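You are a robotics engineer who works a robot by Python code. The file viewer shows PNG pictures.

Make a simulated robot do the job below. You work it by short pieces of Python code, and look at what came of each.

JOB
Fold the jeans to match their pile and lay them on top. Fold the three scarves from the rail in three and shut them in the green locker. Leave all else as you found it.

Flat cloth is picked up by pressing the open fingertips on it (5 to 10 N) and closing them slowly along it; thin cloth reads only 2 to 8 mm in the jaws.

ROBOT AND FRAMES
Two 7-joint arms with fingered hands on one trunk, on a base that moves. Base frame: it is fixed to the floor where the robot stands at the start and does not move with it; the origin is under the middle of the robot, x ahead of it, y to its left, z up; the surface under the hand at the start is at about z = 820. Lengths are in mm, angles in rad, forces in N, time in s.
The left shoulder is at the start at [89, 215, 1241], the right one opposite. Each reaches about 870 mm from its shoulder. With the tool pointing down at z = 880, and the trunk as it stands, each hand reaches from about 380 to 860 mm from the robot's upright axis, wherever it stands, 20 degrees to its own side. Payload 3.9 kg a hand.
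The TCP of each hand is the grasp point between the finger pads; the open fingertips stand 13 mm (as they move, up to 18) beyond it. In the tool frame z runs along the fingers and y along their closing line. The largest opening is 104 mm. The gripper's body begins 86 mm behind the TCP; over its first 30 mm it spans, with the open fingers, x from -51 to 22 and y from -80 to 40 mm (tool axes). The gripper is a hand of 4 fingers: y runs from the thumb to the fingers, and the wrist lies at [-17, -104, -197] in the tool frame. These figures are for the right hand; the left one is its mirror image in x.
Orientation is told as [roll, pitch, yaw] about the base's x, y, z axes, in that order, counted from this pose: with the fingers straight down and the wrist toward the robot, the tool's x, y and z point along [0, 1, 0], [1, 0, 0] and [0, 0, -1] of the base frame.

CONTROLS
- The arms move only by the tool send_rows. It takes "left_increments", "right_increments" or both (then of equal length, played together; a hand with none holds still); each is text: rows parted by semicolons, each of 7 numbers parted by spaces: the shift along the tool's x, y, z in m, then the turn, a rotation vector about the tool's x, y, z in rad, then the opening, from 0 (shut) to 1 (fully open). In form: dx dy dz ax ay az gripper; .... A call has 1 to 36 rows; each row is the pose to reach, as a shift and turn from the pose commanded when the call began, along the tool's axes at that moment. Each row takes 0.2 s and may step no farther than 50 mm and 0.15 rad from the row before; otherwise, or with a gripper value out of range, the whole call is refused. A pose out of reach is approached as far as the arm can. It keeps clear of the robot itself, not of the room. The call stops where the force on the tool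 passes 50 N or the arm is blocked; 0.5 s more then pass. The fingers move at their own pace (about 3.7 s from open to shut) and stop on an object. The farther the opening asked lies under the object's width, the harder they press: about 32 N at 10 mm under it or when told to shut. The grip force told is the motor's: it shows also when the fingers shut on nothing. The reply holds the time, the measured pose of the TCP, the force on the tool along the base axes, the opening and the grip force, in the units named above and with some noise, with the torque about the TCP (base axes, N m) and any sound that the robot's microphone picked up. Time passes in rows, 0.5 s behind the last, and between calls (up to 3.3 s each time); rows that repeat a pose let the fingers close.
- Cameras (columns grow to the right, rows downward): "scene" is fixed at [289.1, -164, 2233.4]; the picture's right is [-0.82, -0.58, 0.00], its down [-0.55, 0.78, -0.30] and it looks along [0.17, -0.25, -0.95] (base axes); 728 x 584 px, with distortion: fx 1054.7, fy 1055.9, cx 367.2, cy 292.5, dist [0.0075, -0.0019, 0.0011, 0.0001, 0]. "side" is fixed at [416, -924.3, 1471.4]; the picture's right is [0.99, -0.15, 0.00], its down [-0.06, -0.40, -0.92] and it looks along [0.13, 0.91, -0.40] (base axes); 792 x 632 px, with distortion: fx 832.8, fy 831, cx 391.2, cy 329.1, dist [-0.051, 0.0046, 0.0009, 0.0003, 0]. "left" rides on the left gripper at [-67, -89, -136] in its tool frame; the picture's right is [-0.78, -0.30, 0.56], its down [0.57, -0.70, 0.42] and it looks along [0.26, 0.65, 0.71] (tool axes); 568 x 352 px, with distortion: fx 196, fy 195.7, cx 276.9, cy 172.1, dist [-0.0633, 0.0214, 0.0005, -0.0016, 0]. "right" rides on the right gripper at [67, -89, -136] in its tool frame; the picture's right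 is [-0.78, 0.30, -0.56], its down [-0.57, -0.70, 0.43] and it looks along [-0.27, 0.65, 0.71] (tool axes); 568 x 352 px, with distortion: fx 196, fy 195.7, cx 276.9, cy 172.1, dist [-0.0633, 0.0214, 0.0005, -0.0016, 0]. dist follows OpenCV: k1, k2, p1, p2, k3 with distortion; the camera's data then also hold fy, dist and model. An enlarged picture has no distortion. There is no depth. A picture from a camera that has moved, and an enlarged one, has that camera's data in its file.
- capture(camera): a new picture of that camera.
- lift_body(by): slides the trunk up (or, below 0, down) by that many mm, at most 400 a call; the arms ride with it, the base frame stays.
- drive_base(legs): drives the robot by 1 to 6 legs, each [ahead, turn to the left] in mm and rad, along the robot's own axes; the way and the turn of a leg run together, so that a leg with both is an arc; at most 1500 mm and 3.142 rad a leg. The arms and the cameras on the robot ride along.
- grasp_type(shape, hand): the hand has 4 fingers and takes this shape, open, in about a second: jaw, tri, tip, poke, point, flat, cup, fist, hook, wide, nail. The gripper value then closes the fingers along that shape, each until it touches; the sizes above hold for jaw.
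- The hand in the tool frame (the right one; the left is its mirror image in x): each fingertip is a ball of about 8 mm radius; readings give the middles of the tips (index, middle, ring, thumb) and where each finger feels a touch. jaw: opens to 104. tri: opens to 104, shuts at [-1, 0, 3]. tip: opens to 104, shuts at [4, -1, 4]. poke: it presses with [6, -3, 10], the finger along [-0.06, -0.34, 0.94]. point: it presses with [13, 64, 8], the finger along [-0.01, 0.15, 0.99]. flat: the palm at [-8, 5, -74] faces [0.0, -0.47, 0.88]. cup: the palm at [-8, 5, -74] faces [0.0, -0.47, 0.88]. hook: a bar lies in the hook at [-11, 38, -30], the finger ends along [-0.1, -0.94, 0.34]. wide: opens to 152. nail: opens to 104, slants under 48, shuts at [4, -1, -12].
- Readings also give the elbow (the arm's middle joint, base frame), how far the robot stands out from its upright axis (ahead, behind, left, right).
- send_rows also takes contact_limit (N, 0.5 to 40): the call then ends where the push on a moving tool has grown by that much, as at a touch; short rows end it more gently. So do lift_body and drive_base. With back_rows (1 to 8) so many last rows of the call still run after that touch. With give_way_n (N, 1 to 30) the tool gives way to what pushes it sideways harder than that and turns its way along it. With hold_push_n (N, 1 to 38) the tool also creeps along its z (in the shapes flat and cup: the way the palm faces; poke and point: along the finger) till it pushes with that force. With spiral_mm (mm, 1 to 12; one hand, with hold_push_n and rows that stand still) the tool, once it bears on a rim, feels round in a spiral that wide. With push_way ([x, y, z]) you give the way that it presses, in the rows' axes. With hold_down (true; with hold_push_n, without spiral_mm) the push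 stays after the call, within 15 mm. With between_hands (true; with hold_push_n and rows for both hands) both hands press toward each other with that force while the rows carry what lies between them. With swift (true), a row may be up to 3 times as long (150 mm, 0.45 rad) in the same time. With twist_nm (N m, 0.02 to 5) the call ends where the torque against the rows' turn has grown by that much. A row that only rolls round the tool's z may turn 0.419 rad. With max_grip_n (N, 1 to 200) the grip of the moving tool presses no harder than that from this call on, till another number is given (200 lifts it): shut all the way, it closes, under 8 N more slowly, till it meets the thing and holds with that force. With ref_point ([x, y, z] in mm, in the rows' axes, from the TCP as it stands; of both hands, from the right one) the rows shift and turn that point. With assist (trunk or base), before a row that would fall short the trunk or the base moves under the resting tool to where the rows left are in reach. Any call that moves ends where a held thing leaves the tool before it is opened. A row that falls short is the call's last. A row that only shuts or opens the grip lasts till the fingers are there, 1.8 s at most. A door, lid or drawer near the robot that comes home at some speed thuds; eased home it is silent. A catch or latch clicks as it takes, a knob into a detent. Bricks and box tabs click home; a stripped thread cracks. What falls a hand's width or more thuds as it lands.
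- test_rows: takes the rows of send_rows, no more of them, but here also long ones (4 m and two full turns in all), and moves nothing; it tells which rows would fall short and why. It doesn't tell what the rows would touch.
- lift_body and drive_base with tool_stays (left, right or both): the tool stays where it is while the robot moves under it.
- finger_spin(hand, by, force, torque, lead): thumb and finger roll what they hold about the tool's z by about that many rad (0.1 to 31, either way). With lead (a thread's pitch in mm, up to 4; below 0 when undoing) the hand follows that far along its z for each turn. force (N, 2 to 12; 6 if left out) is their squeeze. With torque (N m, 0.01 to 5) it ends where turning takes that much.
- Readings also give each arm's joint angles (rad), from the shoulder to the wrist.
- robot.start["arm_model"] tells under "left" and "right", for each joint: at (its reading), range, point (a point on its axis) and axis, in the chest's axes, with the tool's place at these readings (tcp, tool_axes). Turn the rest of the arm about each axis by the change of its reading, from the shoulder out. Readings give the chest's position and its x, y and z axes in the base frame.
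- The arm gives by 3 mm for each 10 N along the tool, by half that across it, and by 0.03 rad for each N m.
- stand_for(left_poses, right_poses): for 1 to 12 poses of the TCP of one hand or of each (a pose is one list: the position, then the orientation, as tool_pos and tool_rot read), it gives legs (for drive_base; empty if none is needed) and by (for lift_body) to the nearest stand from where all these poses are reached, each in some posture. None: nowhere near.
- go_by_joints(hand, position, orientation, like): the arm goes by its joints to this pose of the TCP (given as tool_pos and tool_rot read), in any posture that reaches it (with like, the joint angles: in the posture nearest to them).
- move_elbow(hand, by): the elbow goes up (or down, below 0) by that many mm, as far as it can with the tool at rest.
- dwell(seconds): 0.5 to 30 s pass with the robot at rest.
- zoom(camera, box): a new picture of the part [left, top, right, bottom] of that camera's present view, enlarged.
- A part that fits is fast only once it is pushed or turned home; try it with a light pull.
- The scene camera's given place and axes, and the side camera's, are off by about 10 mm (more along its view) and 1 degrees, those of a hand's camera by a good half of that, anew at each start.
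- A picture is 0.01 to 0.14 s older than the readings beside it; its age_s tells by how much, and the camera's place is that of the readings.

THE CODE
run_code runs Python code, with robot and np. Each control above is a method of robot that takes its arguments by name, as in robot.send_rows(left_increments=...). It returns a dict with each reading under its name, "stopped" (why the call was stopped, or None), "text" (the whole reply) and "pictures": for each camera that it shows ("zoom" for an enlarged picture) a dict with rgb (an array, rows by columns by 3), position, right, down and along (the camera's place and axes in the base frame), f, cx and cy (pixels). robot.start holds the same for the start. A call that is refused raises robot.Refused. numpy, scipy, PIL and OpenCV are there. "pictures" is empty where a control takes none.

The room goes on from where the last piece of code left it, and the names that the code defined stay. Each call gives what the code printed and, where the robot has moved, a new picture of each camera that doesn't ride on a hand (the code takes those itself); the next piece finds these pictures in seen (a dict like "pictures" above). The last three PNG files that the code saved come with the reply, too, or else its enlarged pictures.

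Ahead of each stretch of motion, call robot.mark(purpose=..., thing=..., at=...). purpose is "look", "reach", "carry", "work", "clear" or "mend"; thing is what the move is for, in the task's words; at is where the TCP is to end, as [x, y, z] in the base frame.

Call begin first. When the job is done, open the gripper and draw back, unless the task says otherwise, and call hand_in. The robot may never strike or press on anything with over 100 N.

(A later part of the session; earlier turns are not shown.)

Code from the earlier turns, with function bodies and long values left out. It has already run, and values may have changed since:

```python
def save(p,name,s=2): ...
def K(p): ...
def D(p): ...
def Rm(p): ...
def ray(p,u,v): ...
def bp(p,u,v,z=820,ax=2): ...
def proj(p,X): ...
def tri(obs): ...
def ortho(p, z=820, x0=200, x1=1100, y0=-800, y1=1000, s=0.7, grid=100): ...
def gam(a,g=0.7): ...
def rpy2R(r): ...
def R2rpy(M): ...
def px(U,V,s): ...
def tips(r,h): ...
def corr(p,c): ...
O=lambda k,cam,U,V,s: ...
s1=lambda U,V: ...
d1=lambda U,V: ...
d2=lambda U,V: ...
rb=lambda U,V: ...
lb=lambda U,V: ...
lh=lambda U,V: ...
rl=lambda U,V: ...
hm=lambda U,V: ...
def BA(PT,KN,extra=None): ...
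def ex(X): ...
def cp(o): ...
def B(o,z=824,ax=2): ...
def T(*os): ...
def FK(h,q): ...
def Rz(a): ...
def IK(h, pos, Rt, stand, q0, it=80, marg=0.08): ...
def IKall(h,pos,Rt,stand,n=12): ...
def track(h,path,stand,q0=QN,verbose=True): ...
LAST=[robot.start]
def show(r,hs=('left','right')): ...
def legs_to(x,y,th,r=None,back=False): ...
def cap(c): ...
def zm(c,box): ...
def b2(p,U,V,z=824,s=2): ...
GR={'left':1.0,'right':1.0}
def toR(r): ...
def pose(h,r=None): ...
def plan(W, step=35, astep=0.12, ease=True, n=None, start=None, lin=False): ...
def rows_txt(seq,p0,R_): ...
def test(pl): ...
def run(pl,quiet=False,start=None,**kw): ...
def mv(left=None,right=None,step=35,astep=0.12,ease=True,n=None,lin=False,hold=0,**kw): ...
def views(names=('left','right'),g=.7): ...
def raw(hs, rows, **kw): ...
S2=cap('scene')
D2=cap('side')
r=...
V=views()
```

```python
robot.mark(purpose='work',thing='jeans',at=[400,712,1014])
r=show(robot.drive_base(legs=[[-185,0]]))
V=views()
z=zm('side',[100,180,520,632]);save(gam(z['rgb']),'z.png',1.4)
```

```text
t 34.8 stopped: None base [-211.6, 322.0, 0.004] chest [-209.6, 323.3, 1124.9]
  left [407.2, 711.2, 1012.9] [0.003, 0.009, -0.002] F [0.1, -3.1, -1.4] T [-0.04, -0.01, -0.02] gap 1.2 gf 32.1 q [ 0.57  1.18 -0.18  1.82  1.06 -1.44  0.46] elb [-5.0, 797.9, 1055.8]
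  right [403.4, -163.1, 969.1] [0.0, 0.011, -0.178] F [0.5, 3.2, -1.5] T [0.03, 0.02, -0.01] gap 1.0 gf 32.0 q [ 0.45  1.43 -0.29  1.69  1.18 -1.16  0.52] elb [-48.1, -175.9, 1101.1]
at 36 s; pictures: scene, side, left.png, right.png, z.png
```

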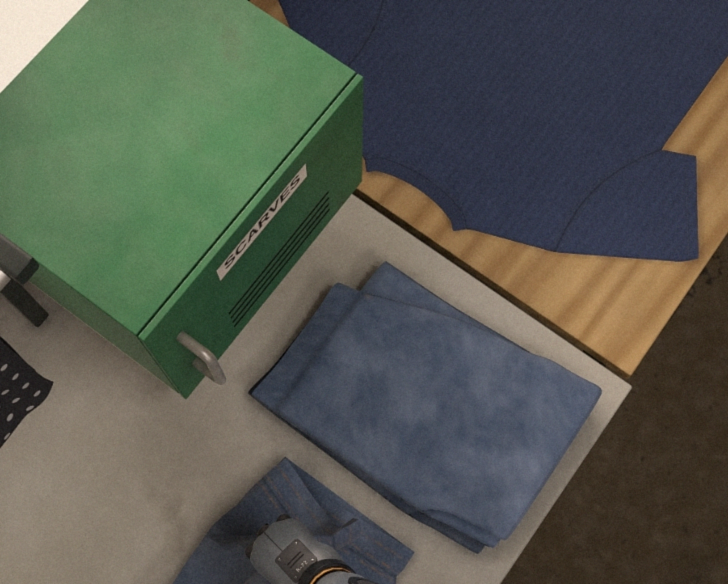

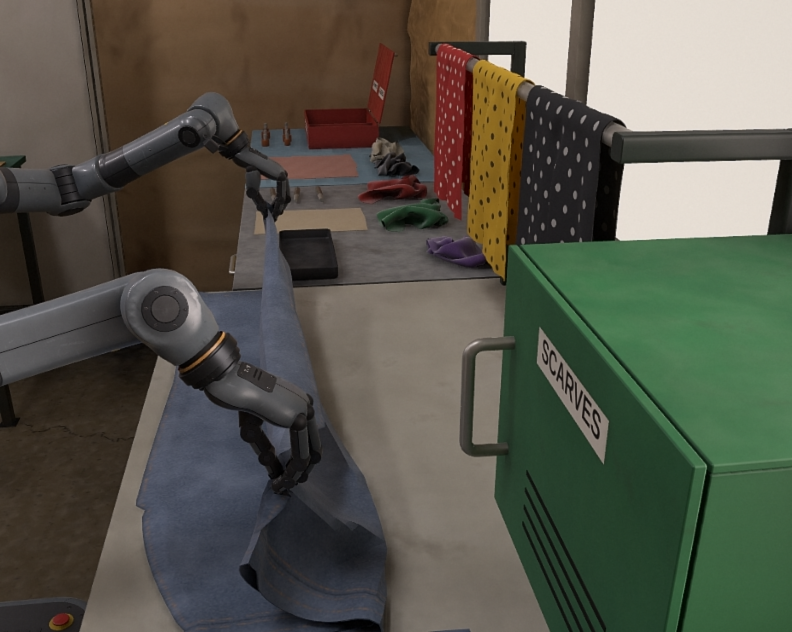

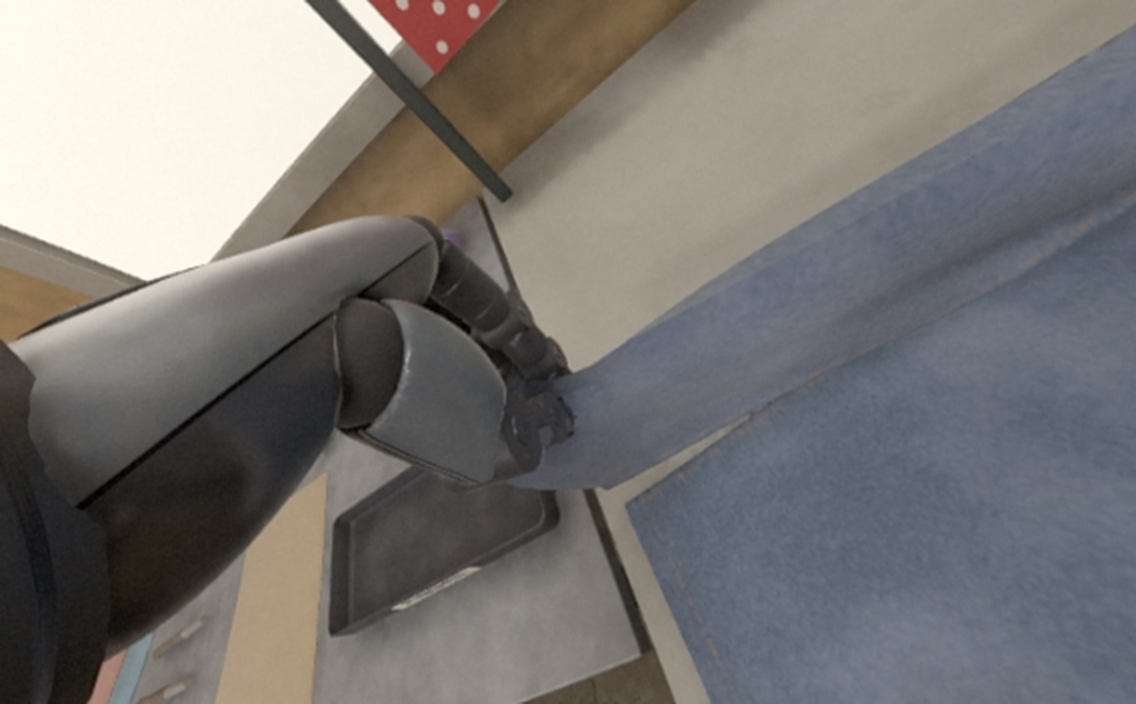

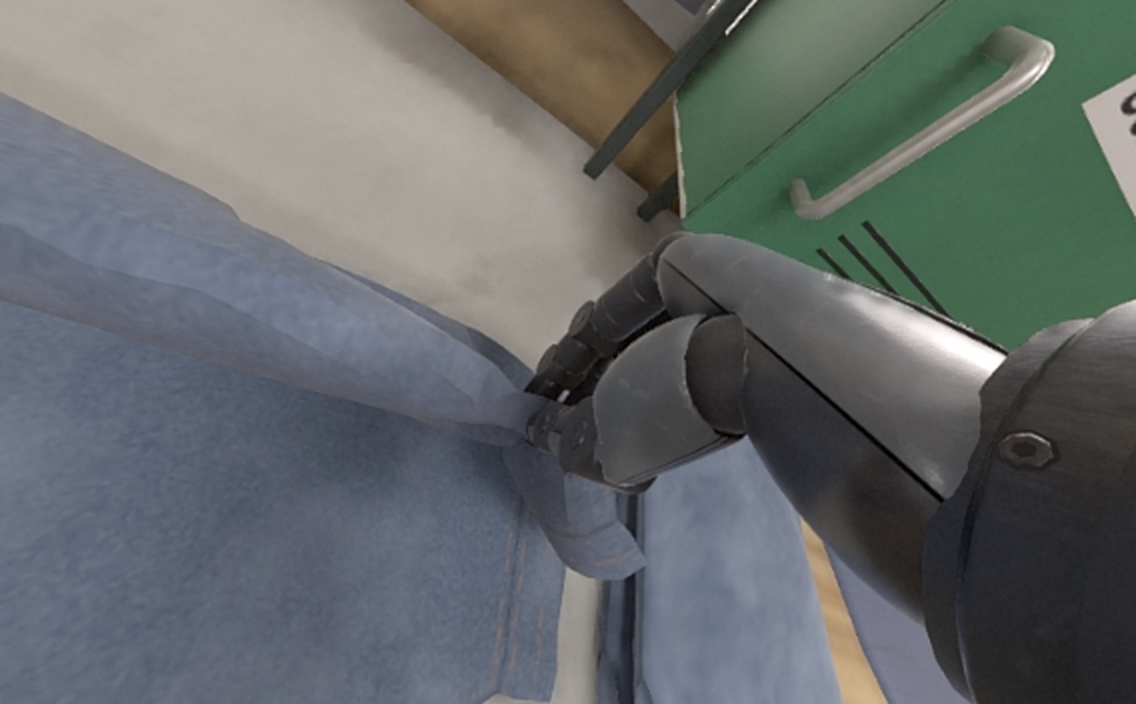

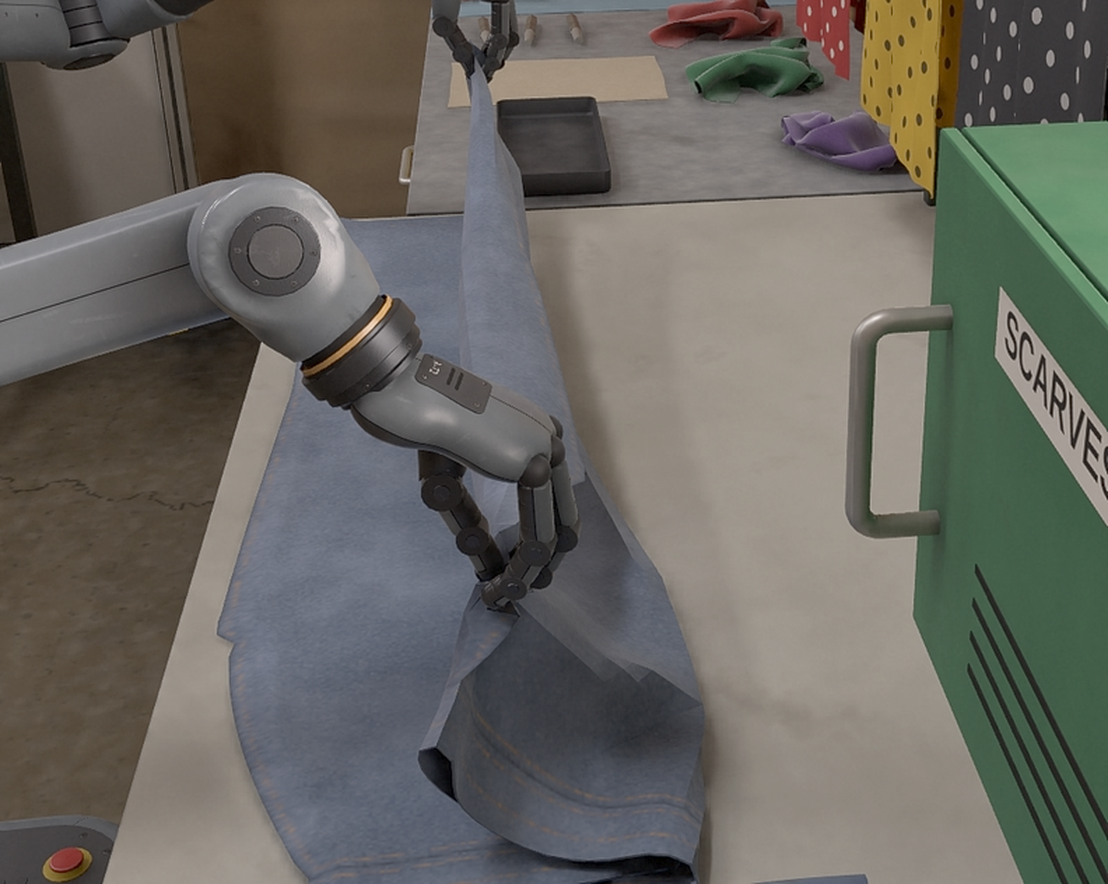

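```python
robot.mark(purpose='work',thing='jeans',at=[300,710,897])
pl=plan({'left':[([392,711,968],[0,-.15,0],0),([345,710,938],[0,-.35,0],0),([298,710,895],[0,-.5,0],0)],'right':[([383,-164,962],[0,-.15,-.1],0),([355,-165,942],[0,-.35,0],0),([326,-166,905],[0,-.5,.1],0)]},step=20)
test(pl)
r=run(pl)
V=views()
z=zm('side',[100,180,520,632]);save(gam(z['rgb']),'z.png',1.4)
```

```text
TEST 10 every row is in reach
left fingertips at the last pose, as now bent (base frame): [[308.0, 702.0, 897.0], [305.0, 721.0, 897.0], [299.0, 740.0, 896.0], [294.0, 710.0, 894.0]]
right fingertips at the last pose, as now bent (base frame): [[336.0, -157.0, 907.0], [338.0, -176.0, 907.0], [330.0, -195.0, 907.0], [321.0, -165.0, 902.0]]
t 38.8 stopped: None base [-211.6, 322.0, 0.004] chest [-210.5, 323.6, 1124.8]
  left [297.5, 708.4, 896.1] [0.003, -0.503, -0.007] F [0.5, -3.4, -0.5] T [-0.03, 0.05, -0.05] gap 1.0 gf 32.1 q [-0.43  0.81  0.16  2.32  0.4  -0.7   0.48] elb [-229.0, 754.9, 940.0]
  right [325.2, -163.9, 905.3] [0.0, -0.503, 0.096] F [1.3, 3.5, -0.6] T [0.04, 0.13, 0.07] gap 0.7 gf 32.3 q [-0.53  1.23  0.32  2.03  1.04 -0.36  0.23] elb [-209.0, -171.9, 1047.1]
  + left joints allow a turn about the tool's z of [0.524, -2.269]
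  + right joints allow a turn about the tool's z of [4.189, 0.0]
at 40 s; pictures: scene, side, left.png, right.png, z.png
```

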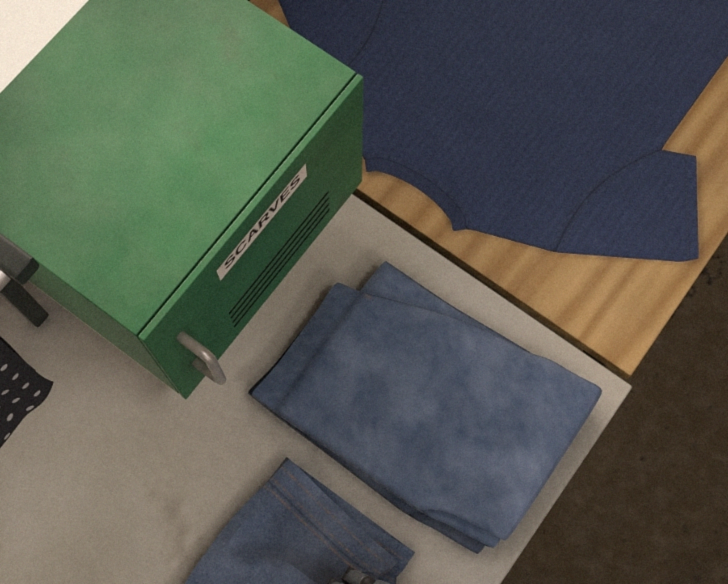

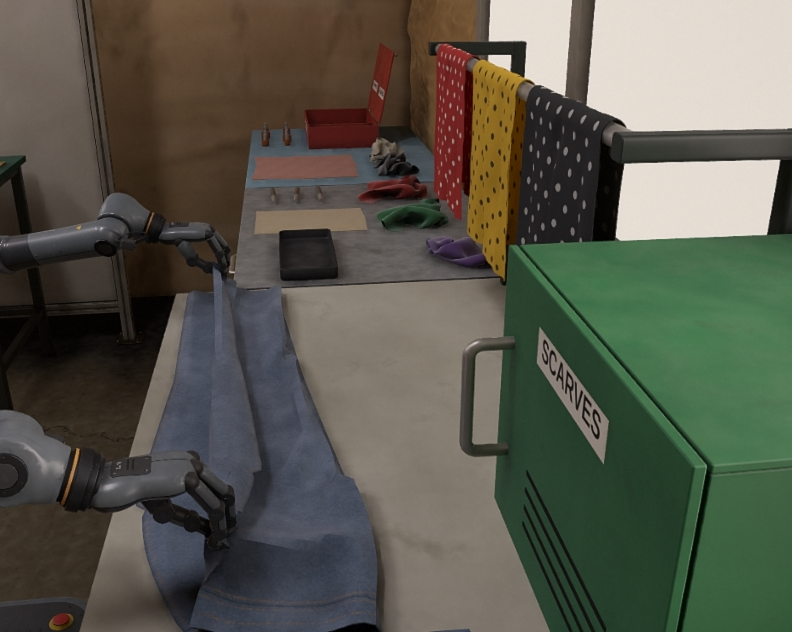

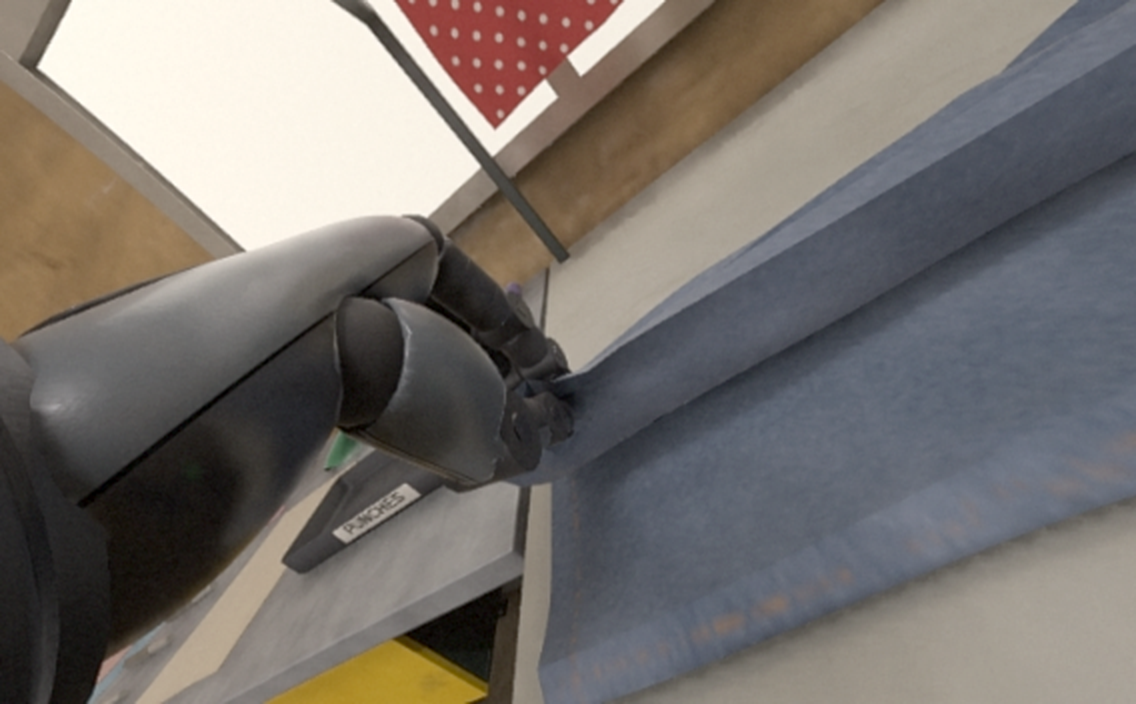

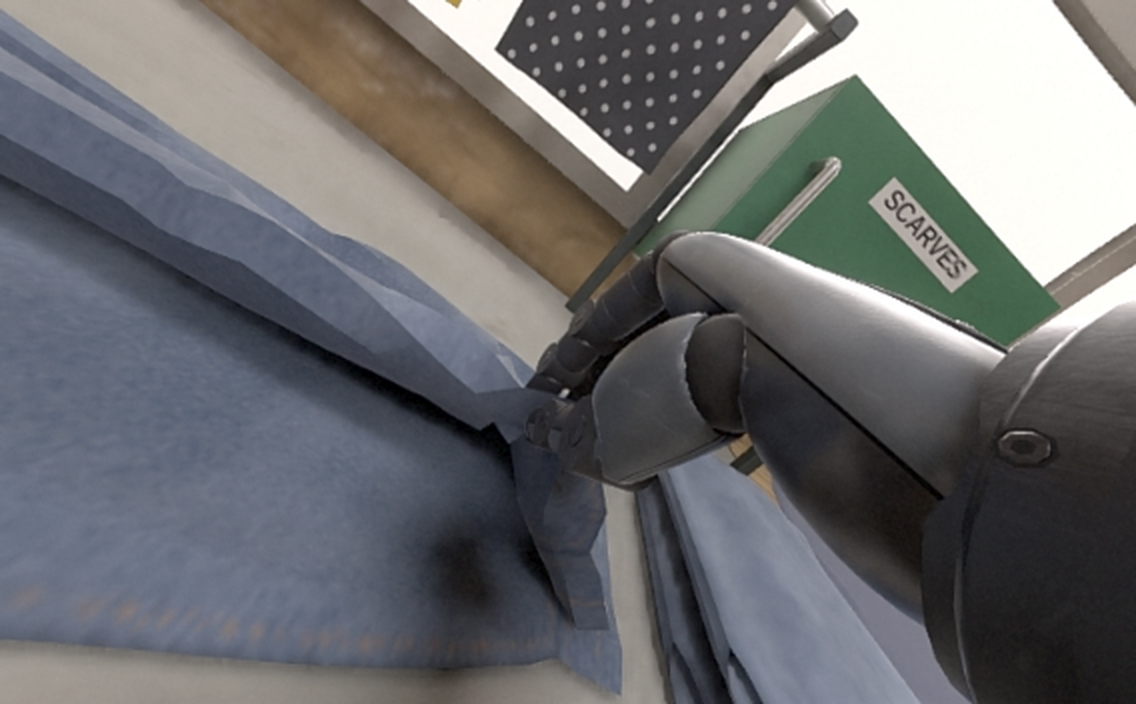

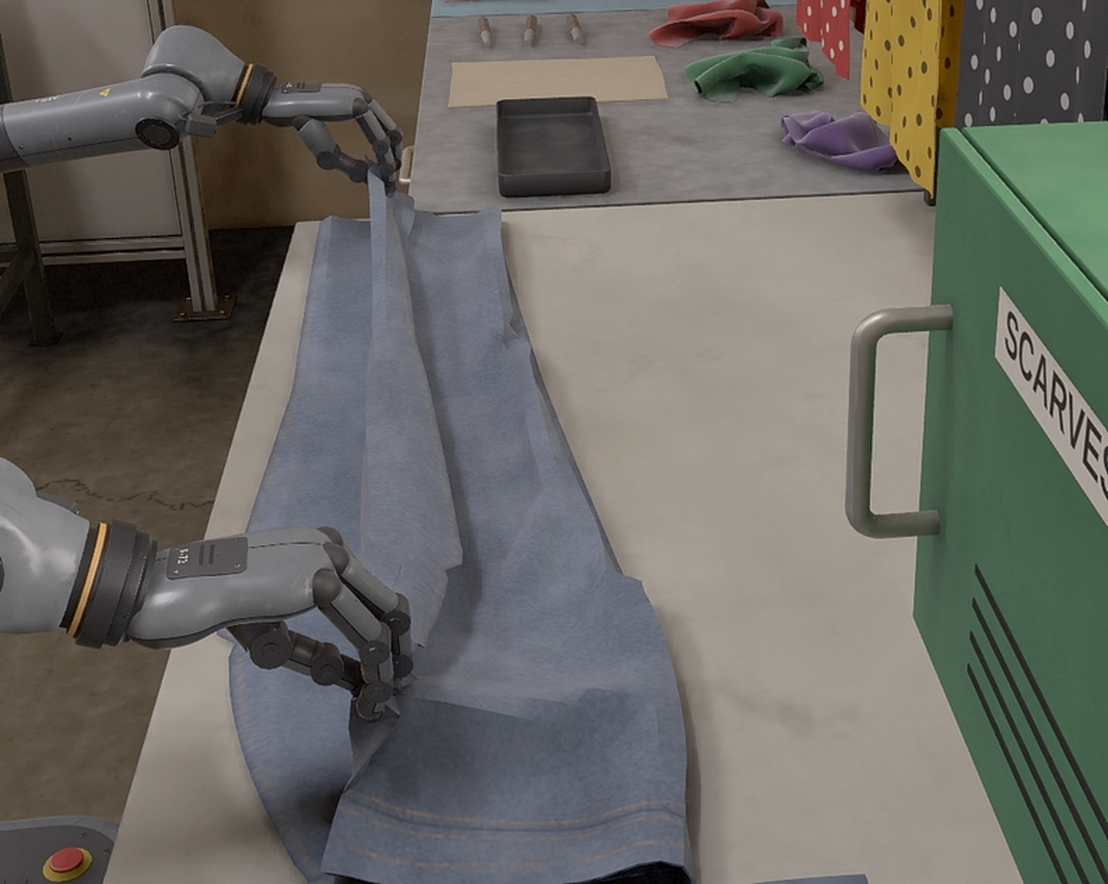

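```python
robot.mark(purpose='work',thing='jeans',at=[250,706,848])
pl=plan({'left':[([266,708,875],[0,-.5,0],0),([248,706,850],[0,-.5,0],0)],'right':[([310,-163,885],[0,-.5,.15],0),([302,-161,856],[0,-.5,.2],0)]},step=16)
test(pl)
r=run(pl)
V=views()
z=zm('side',[100,180,520,632]);save(gam(z['rgb']),'z.png',1.4)
```

```text
TEST 6 every row is in reach
left fingertips at the last pose, as now bent (base frame): [[257.0, 699.0, 850.0], [256.0, 718.0, 851.0], [249.0, 737.0, 850.0], [245.0, 707.0, 848.0]]
right fingertips at the last pose, as now bent (base frame): [[313.0, -153.0, 858.0], [316.0, -171.0, 858.0], [310.0, -192.0, 858.0], [298.0, -163.0, 854.0]]
t 41.4 stopped: None base [-211.6, 322.0, 0.004] chest [-210.7, 323.4, 1125.6]
  left [247.7, 706.5, 849.9] [0.003, -0.501, 0.0] F [1.0, -2.1, -0.3] T [0.0, 0.0, -0.01] gap 1.0 gf 31.5 q [-0.63  0.68  0.14  2.36  0.31 -0.56  0.42] elb [-286.0, 720.9, 940.0]
  right [301.7, -162.1, 855.7] [0.0, -0.499, 0.202] F [1.3, 1.1, 0.1] T [0.03, 0.11, 0.1] gap 0.7 gf 31.5 q [-0.67  1.4   0.28  1.98  1.58 -0.14 -0.25] elb [-208.0, -181.1, 1097.1]
  + left joints allow a turn about the tool's z of [0.698, -1.047]
  + right joints allow a turn about the tool's z of [0.0, 0.0]
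at 43 s; pictures: scene, side, left.png, right.png, z.png
```

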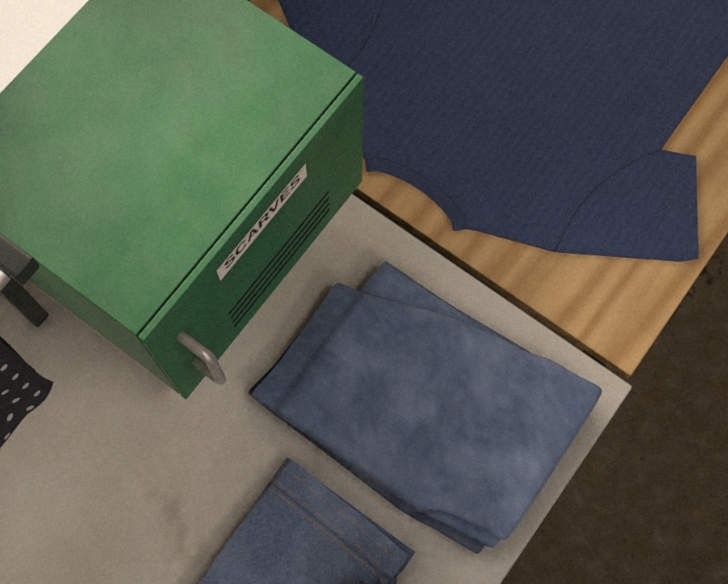

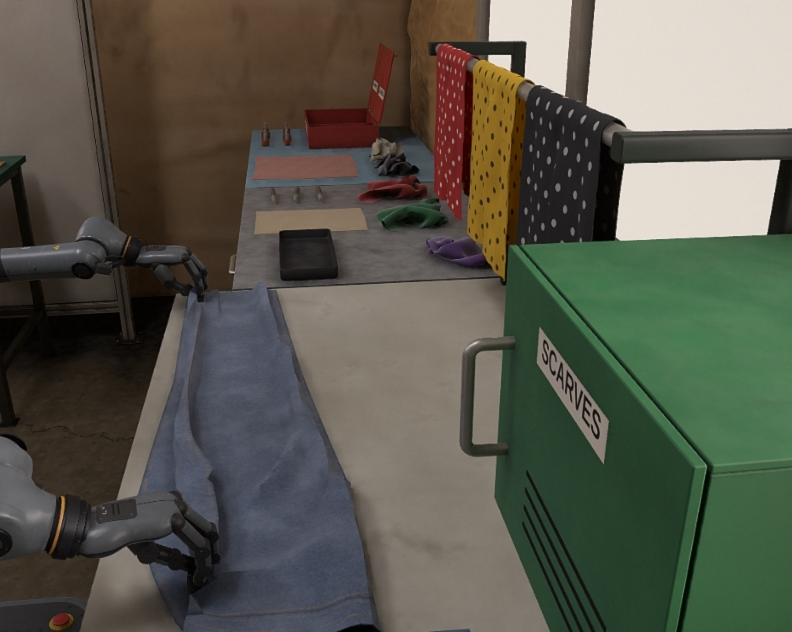

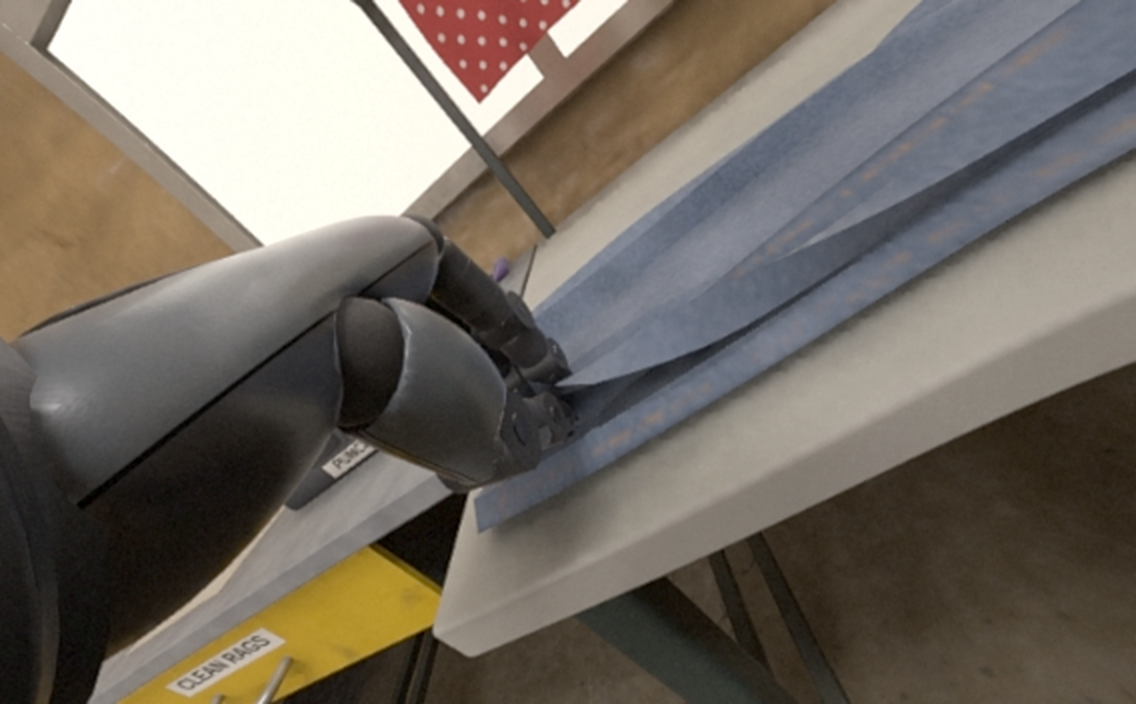

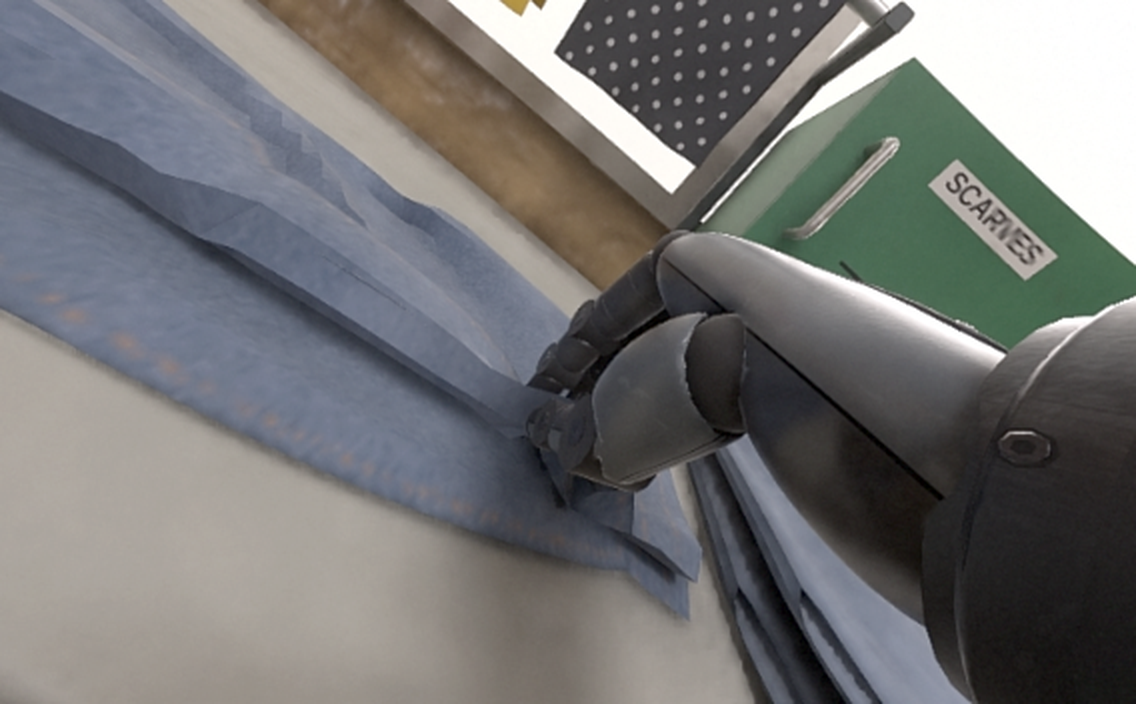

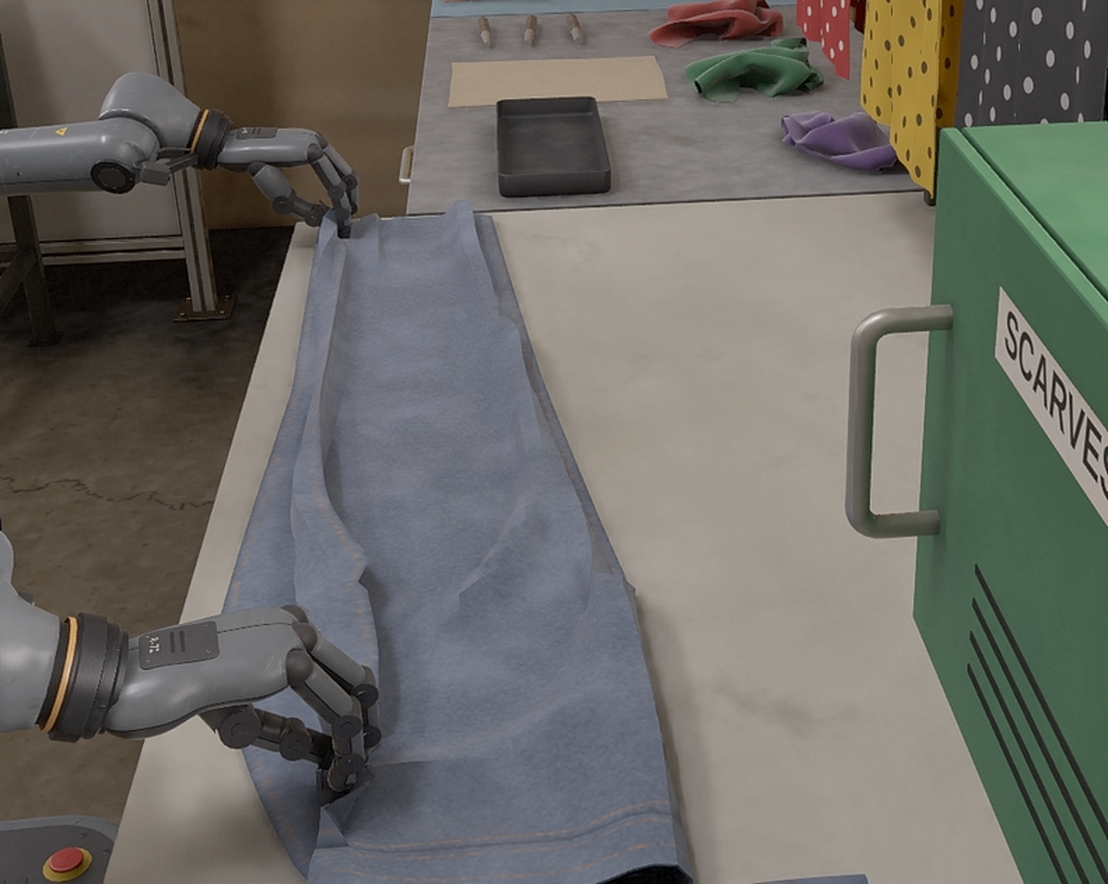

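```python
robot.mark(purpose='clear',thing='jeans',at=[215,706,880])
pl=plan({'left':[([250,706,851],[0,-.48,0],.35),([236,706,853],[0,-.42,0],.35),([218,706,862],[0,-.35,0],.35),([215,706,895],[0,-.3,0],.35)],'right':[([298,-161,856],[0,-.46,.18],.35),([275,-158,856],[0,-.38,.15],.35),([245,-150,860],[0,-.28,.1],.35),([235,-145,895],[0,-.2,.05],.35)]},step=10)
for h in pl: pl[h]=[(pose(h)[0],pose(h)[1],.35)]*1+pl[h]
test(pl)
r=run(pl)
V=views()
z=zm('side',[100,180,520,632]);save(gam(z['rgb']),'z.png',1.4)
```

```text
TEST 13 every row is in reach
left fingertips at the last pose, as now bent (base frame): [[225.0, 699.0, 894.0], [223.0, 718.0, 894.0], [217.0, 737.0, 895.0], [212.0, 707.0, 894.0]]
right fingertips at the last pose, as now bent (base frame): [[247.0, -137.0, 893.0], [248.0, -156.0, 893.0], [239.0, -176.0, 896.0], [231.0, -145.0, 894.0]]
t 46.5 stopped: None base [-211.6, 322.0, 0.004] chest [-211.1, 323.6, 1124.8]
  left [214.9, 706.6, 895.0] [-0.009, -0.295, 0.005] F [0.1, 0.1, -0.3] T [-0.02, -0.02, -0.02] gap 36.5 gf 0.1 q [-0.84  1.09  0.4   2.51  0.55 -0.7   0.69] elb [-285.9, 792.0, 1050.0]
  right [234.5, -145.6, 895.6] [-0.004, -0.201, 0.056] F [0.4, -0.3, 0.0] T [0.03, 0.04, 0.03] gap 37.7 gf 0.0 q [-0.85  1.24  0.6   2.26  1.1  -0.67  0.3 ] elb [-257.1, -166.0, 1086.1]
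  + left joints allow a turn about the tool's z of [0.349, 0.0]
  + right joints allow a turn about the tool's z of [2.443, -3.491]
at 46 s; pictures: scene, side, left.png, right.png, z.png
```

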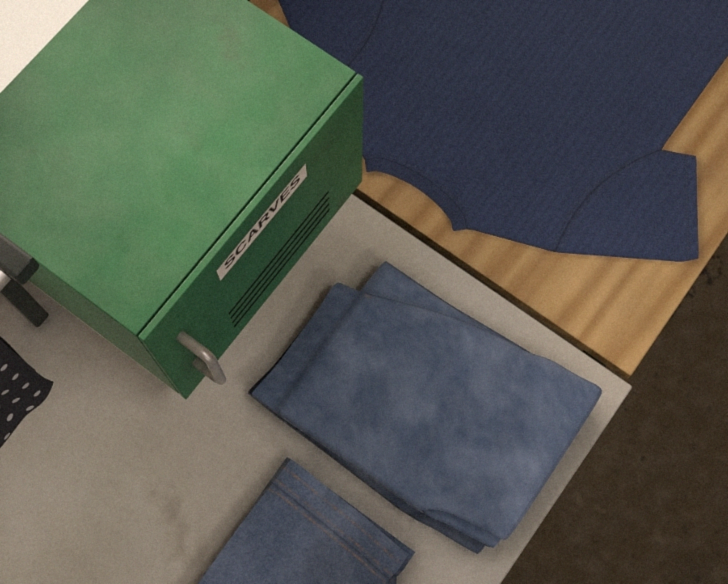

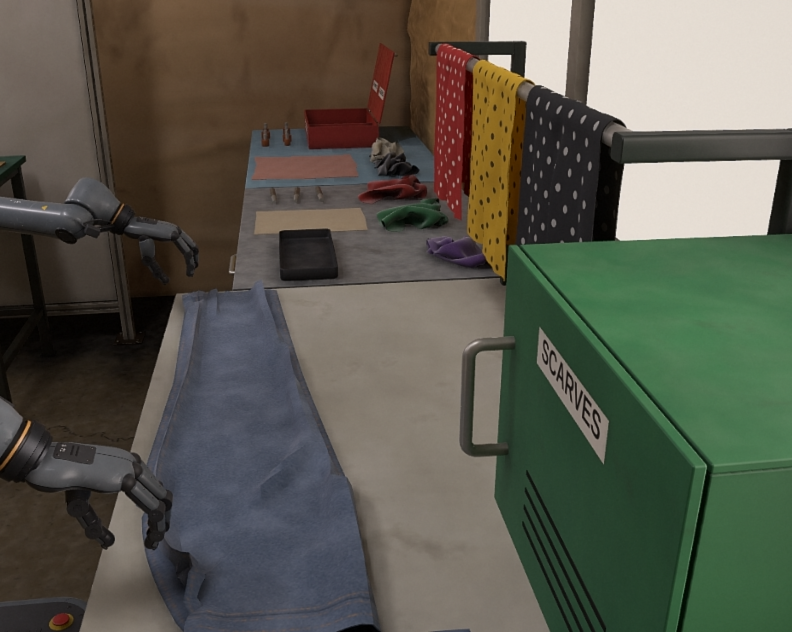

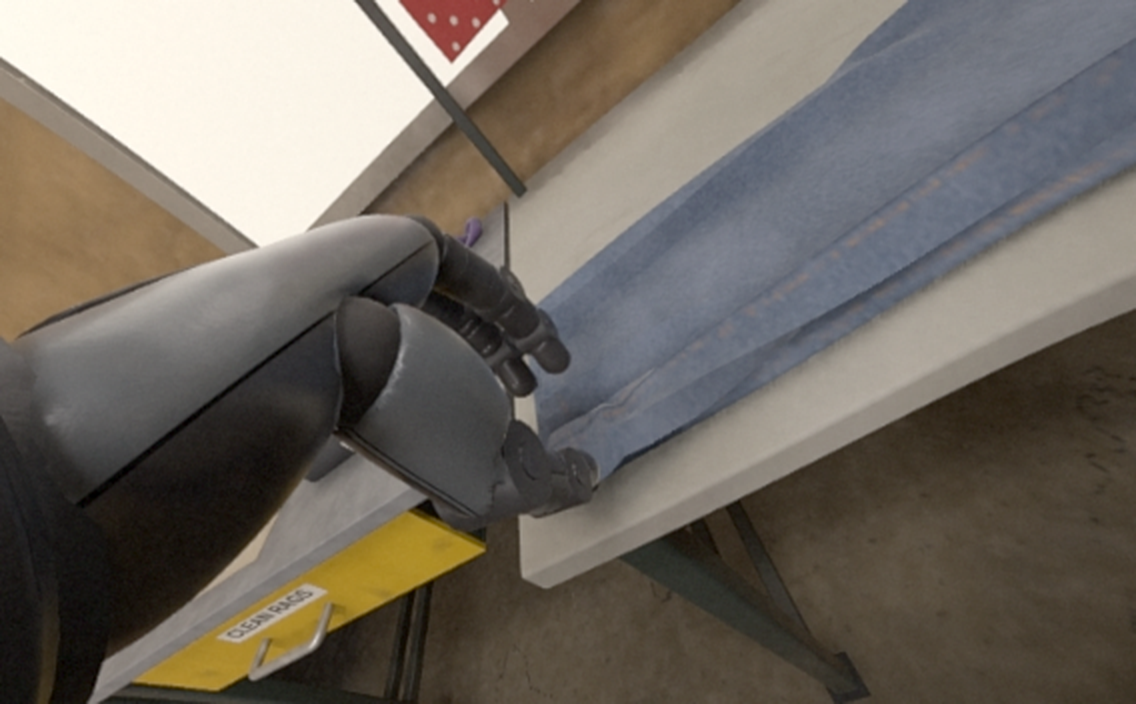

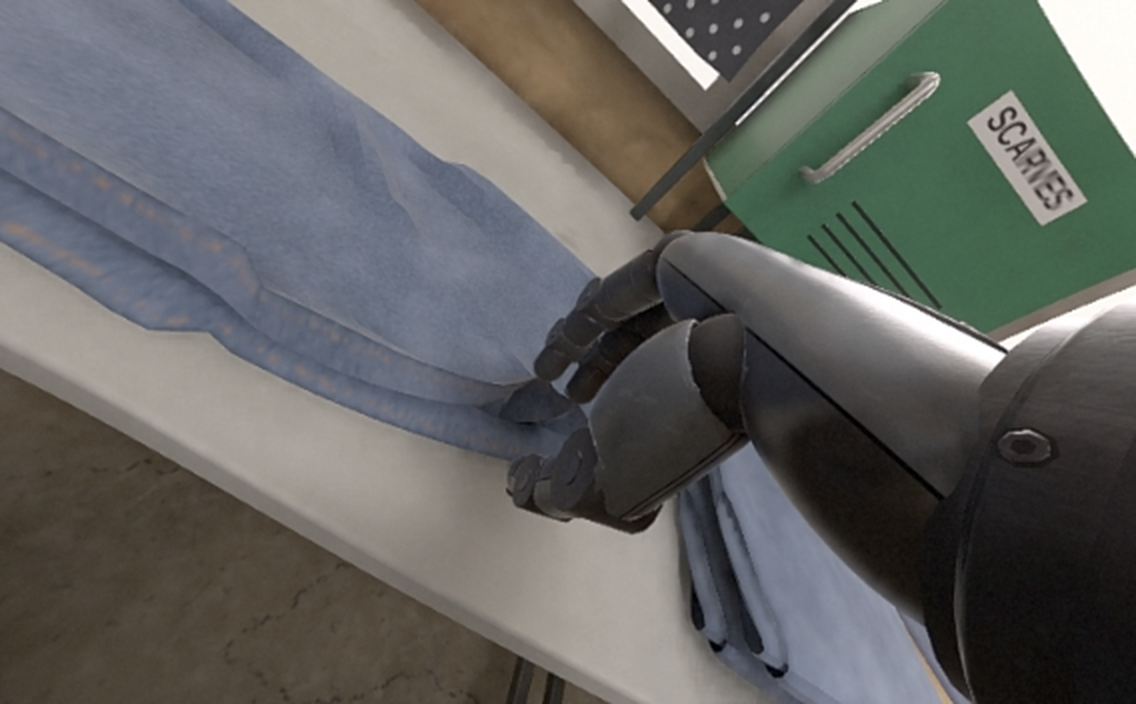

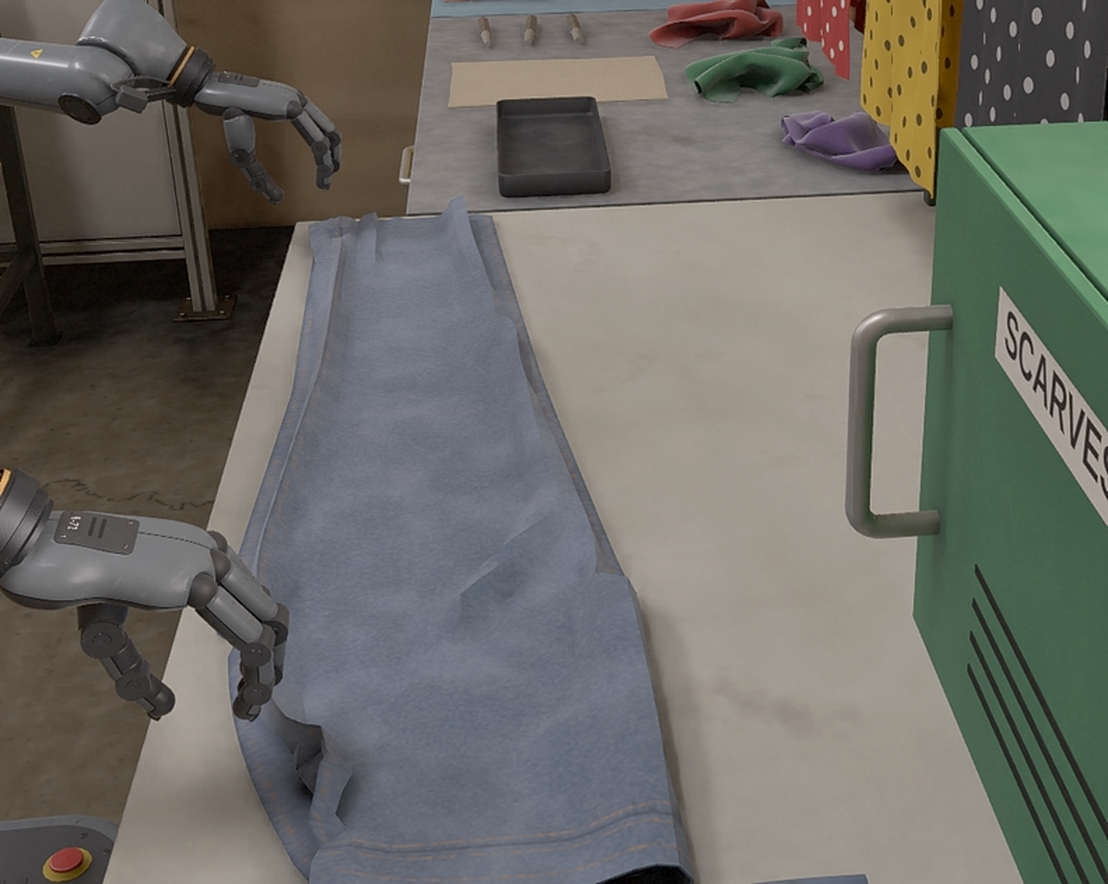

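```python
def Ry_(yaw,pitch=0,roll=0): return Rz(yaw)@rpy2R([roll,pitch,0])
save(ortho(cap('side'),830,x0=150,x1=600,y0=-300,y1=850,s=1.1),'o1.png',1)
save(ortho(cap('scene'),830,x0=150,x1=650,y0=-650,y1=0,s=1.3),'o2.png',1)
def cur(h): return np.array(LAST[0][h+'_joint angles'])
H=np.pi/2
for st in [(-211,322,0,1125),(-90,322,0,1125)]:
    print(st)
    track('left',[([280,710,900],Ry_(-.7)),([312,711,845],Ry_(-H)),([312,560,990],Ry_(-H)),([312,440,1020],Ry_(-H,.1)),([312,320,975],Ry_(-H,.2)),([312,200,865],Ry_(-H,.3)),([357,420,860],Ry_(-H,-.6))],st,cur('left'))
    track('right',[([300,-200,900],Ry_(.7)),([395,-220,845],Ry_(H)),([395,-50,990],Ry_(H)),([395,80,1040],Ry_(H,.1)),([395,250,975],Ry_(H,.2)),([395,340,875],Ry_(H,.3))],st,cur('right'))
```

```text
(-211, 322, 0, 1125)
   left [280 710 900] err 0 0.00 [-0.28  1.65  0.19  2.03  1.86 -0.85 -0.42] elb [-135.  834. 1150.] wr [ 211.  790. 1097.]
   left [312 711 845] err 0 0.00 [ 0.49  1.24 -0.37  1.5   1.93 -1.53 -1.36] elb [ -23.  805. 1055.] wr [ 329.  815. 1042.]
   left [312 560 990] err 0 0.00 [ 0.77  1.27 -0.41  1.84  2.02 -1.51 -0.85] elb [  14.  796. 1099.] wr [ 329.  664. 1187.]
   left [ 312  440 1020] err 0 0.00 [ 1.12  1.11 -0.7   1.91  1.9  -1.45 -0.53] elb [  79.  751. 1125.] wr [ 329.  524. 1226.]
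   left [312 320 975] err 0 0.00 [ 1.32  0.82 -0.99  1.83  1.7  -1.35 -0.32] elb [ 137.  673. 1128.] wr [ 329.  383. 1188.]
   left [312 200 865] err 0 0.00 [ 1.36  0.39 -1.23  1.5   1.48 -1.24 -0.23] elb [ 165.  554. 1092.] wr [ 329.  242. 1084.]
   left [357 420 860] err 0 0.00 [ 0.58  0.78 -0.43  1.52  2.08 -1.23 -1.23] elb [ 37. 722. 970.] wr [374. 617. 963.]
   right [ 300 -200  900] err 0 0.00 [ 0.01  1.48  0.06  1.55  1.92 -1.17 -0.79] elb [-110. -189. 1101.] wr [ 231. -280. 1097.]
   right [ 395 -220  845] err 45 0.05 [ 1.03  0.98 -0.46  0.5   1.58 -1.84 -1.88] elb [  90.  -91. 1092.] wr [ 377. -294. 1064.]
   right [395 -50 990] err 0 0.00 [ 1.02  1.1  -0.49  1.13  1.89 -1.8  -1.27] elb [  70. -113. 1110.] wr [ 412. -155. 1187.]
   right [ 395   80 1040] err 0 0.00 [ 1.2   1.09 -0.68  1.42  1.93 -1.67 -0.92] elb [  89.  -97. 1140.] wr [ 412.   -4. 1246.]
   right [395 250 975] err 0 0.00 [ 1.31  0.81 -0.93  1.51  1.75 -1.45 -0.63] elb [ 138.  -27. 1126.] wr [ 412.  187. 1188.]
   right [395 340 875] err 0 0.00 [ 1.31  0.52 -1.11  1.34  1.55 -1.33 -0.55] elb [ 160.   51. 1091.] wr [ 412.  298. 1094.]
(-90, 322, 0, 1125)
   left [280 710 900] err 0 0.00 [-0.69  1.08  0.7   2.38  1.61 -1.22 -0.43] elb [-137.  800. 1038.] wr [ 211.  790. 1097.]
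   left [312 711 845] err 0 0.00 [-0.19  1.33  0.18  1.94  1.98 -1.47 -1.32] elb [ -23.  828. 1060.] wr [ 329.  815. 1042.]
   left [312 560 990] err 0 0.00 [ 0.16  1.49  0.16  2.26  2.17 -1.4  -0.78] elb [  29.  832. 1111.] wr [ 329.  664. 1187.]
   left [ 312  440 1020] err 0 0.00 [ 0.87  1.35 -0.44  2.37  2.   -1.36 -0.34] elb [ 132.  800. 1128.] wr [ 329.  524. 1226.]
   left [312 320 975] err 0 0.00 [ 1.24  0.99 -0.95  2.3   1.66 -1.3  -0.02] elb [ 231.  717. 1128.] wr [ 329.  383. 1188.]
   left [312 200 865] err 0 0.00 [ 1.35  0.52 -1.32  1.97  1.36 -1.2   0.14] elb [ 283.  591. 1097.] wr [ 329.  242. 1084.]
   left [357 420 860] err 0 0.00 [ 0.25  1.05 -0.37  2.03  2.16 -1.01 -1.18] elb [ 65. 786. 985.] wr [374. 617. 963.]
   right [ 300 -200  900] err 0 0.00 [-0.5   1.13  0.7   1.91  1.74 -1.39 -0.76] elb [ -97. -167. 1034.] wr [ 231. -280. 1097.]
   right [ 395 -220  845] err 0 0.00 [ 0.5   1.24 -0.25  1.06  1.86 -1.79 -1.73] elb [ 100. -161. 1061.] wr [ 412. -324. 1042.]
   right [395 -50 990] err 0 0.00 [ 0.45  1.45 -0.12  1.72  2.15 -1.65 -1.14] elb [  68. -180. 1114.] wr [ 412. -154. 1187.]
   right [ 395   80 1040] err 0 0.00 [ 0.83  1.41 -0.38  1.96  2.1  -1.56 -0.74] elb [ 117. -163. 1137.] wr [ 412.   -4. 1246.]
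   right [395 250 975] err 0 0.00 [ 1.15  1.07 -0.86  2.07  1.76 -1.37 -0.35] elb [ 211.  -96. 1122.] wr [ 412.  187. 1188.]
   right [395 340 875] err 0 0.00 [ 1.23  0.76 -1.18  1.93  1.48 -1.26 -0.2 ] elb [ 259.  -20. 1093.] wr [ 412.  298. 1094.]
at 46 s; pictures: o1.png, o2.png
```

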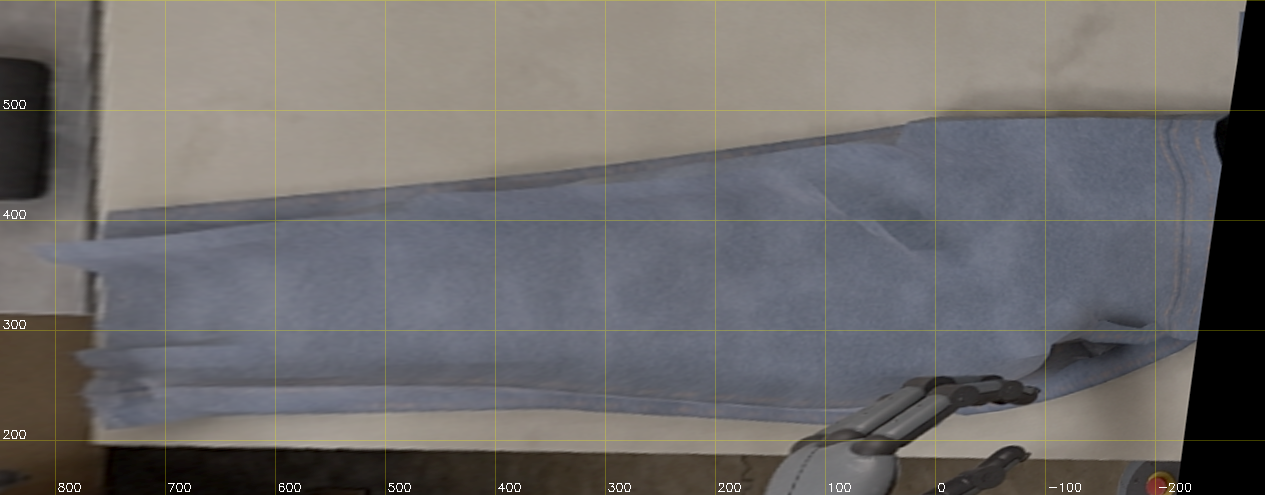

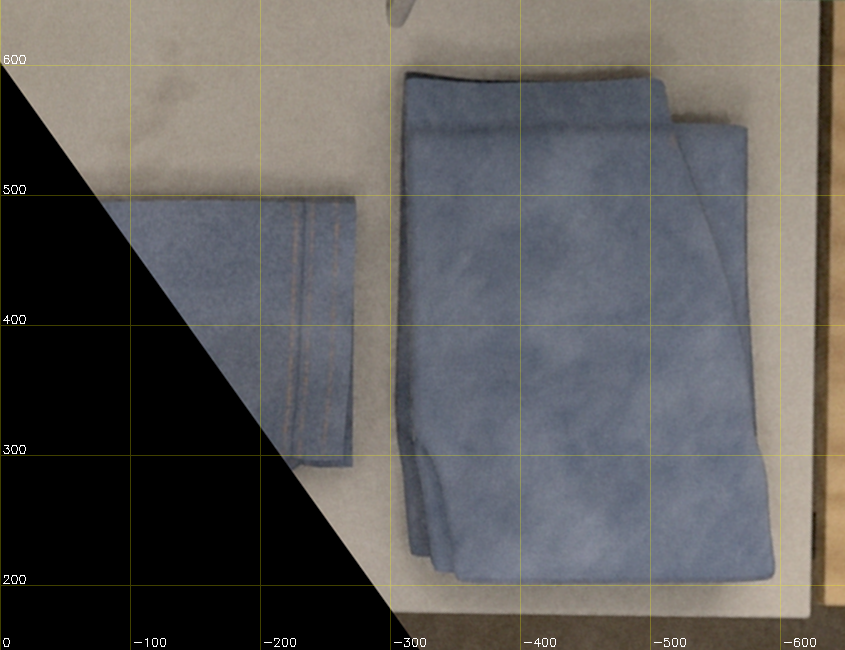

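```python
robot.mark(purpose='reach',thing='jeans',at=[304,711,845])
pl=plan({'left':[([270,710,900],Ry_(-.8,-.1),.8),([304,711,866],Ry_(-H),.8)]},step=30,astep=.14)
test(pl); r=run(pl)
print(r['left_fingertips'])
V=views(('left',))
save(ortho(V['left'],830,x0=150,x1=500,y0=500,y1=850,s=2),'o1.png',1)
```

```text
TEST 13 every row is in reach
left fingertips at the last pose, as now bent (base frame): [[295.0, 686.0, 862.0], [315.0, 686.0, 862.0], [336.0, 686.0, 866.0], [304.0, 739.0, 863.0]]
t 49.5 stopped: None base [-211.6, 321.9, 0.004] chest [-210.8, 323.6, 1125.4]
  left [303.6, 711.2, 866.1] [-0.002, 0.004, -1.569] F [0.0, 0.1, 0.2] T [0.0, -0.02, 0.0] gap 83.5 gf 0.1 q [ 0.47  1.29 -0.35  1.56  1.97 -1.53 -1.33] elb [-31.9, 812.1, 1068.2]
  + left joints allow a turn about the tool's z of [1.92, -3.84]
[[-11.7, 48.5, 4.2], [10.8, 49.1, 3.6], [33.8, 49.2, 1.2], [0.9, -50.9, 3.2]]
at 49 s; pictures: scene, side, left.png, o1.png
```

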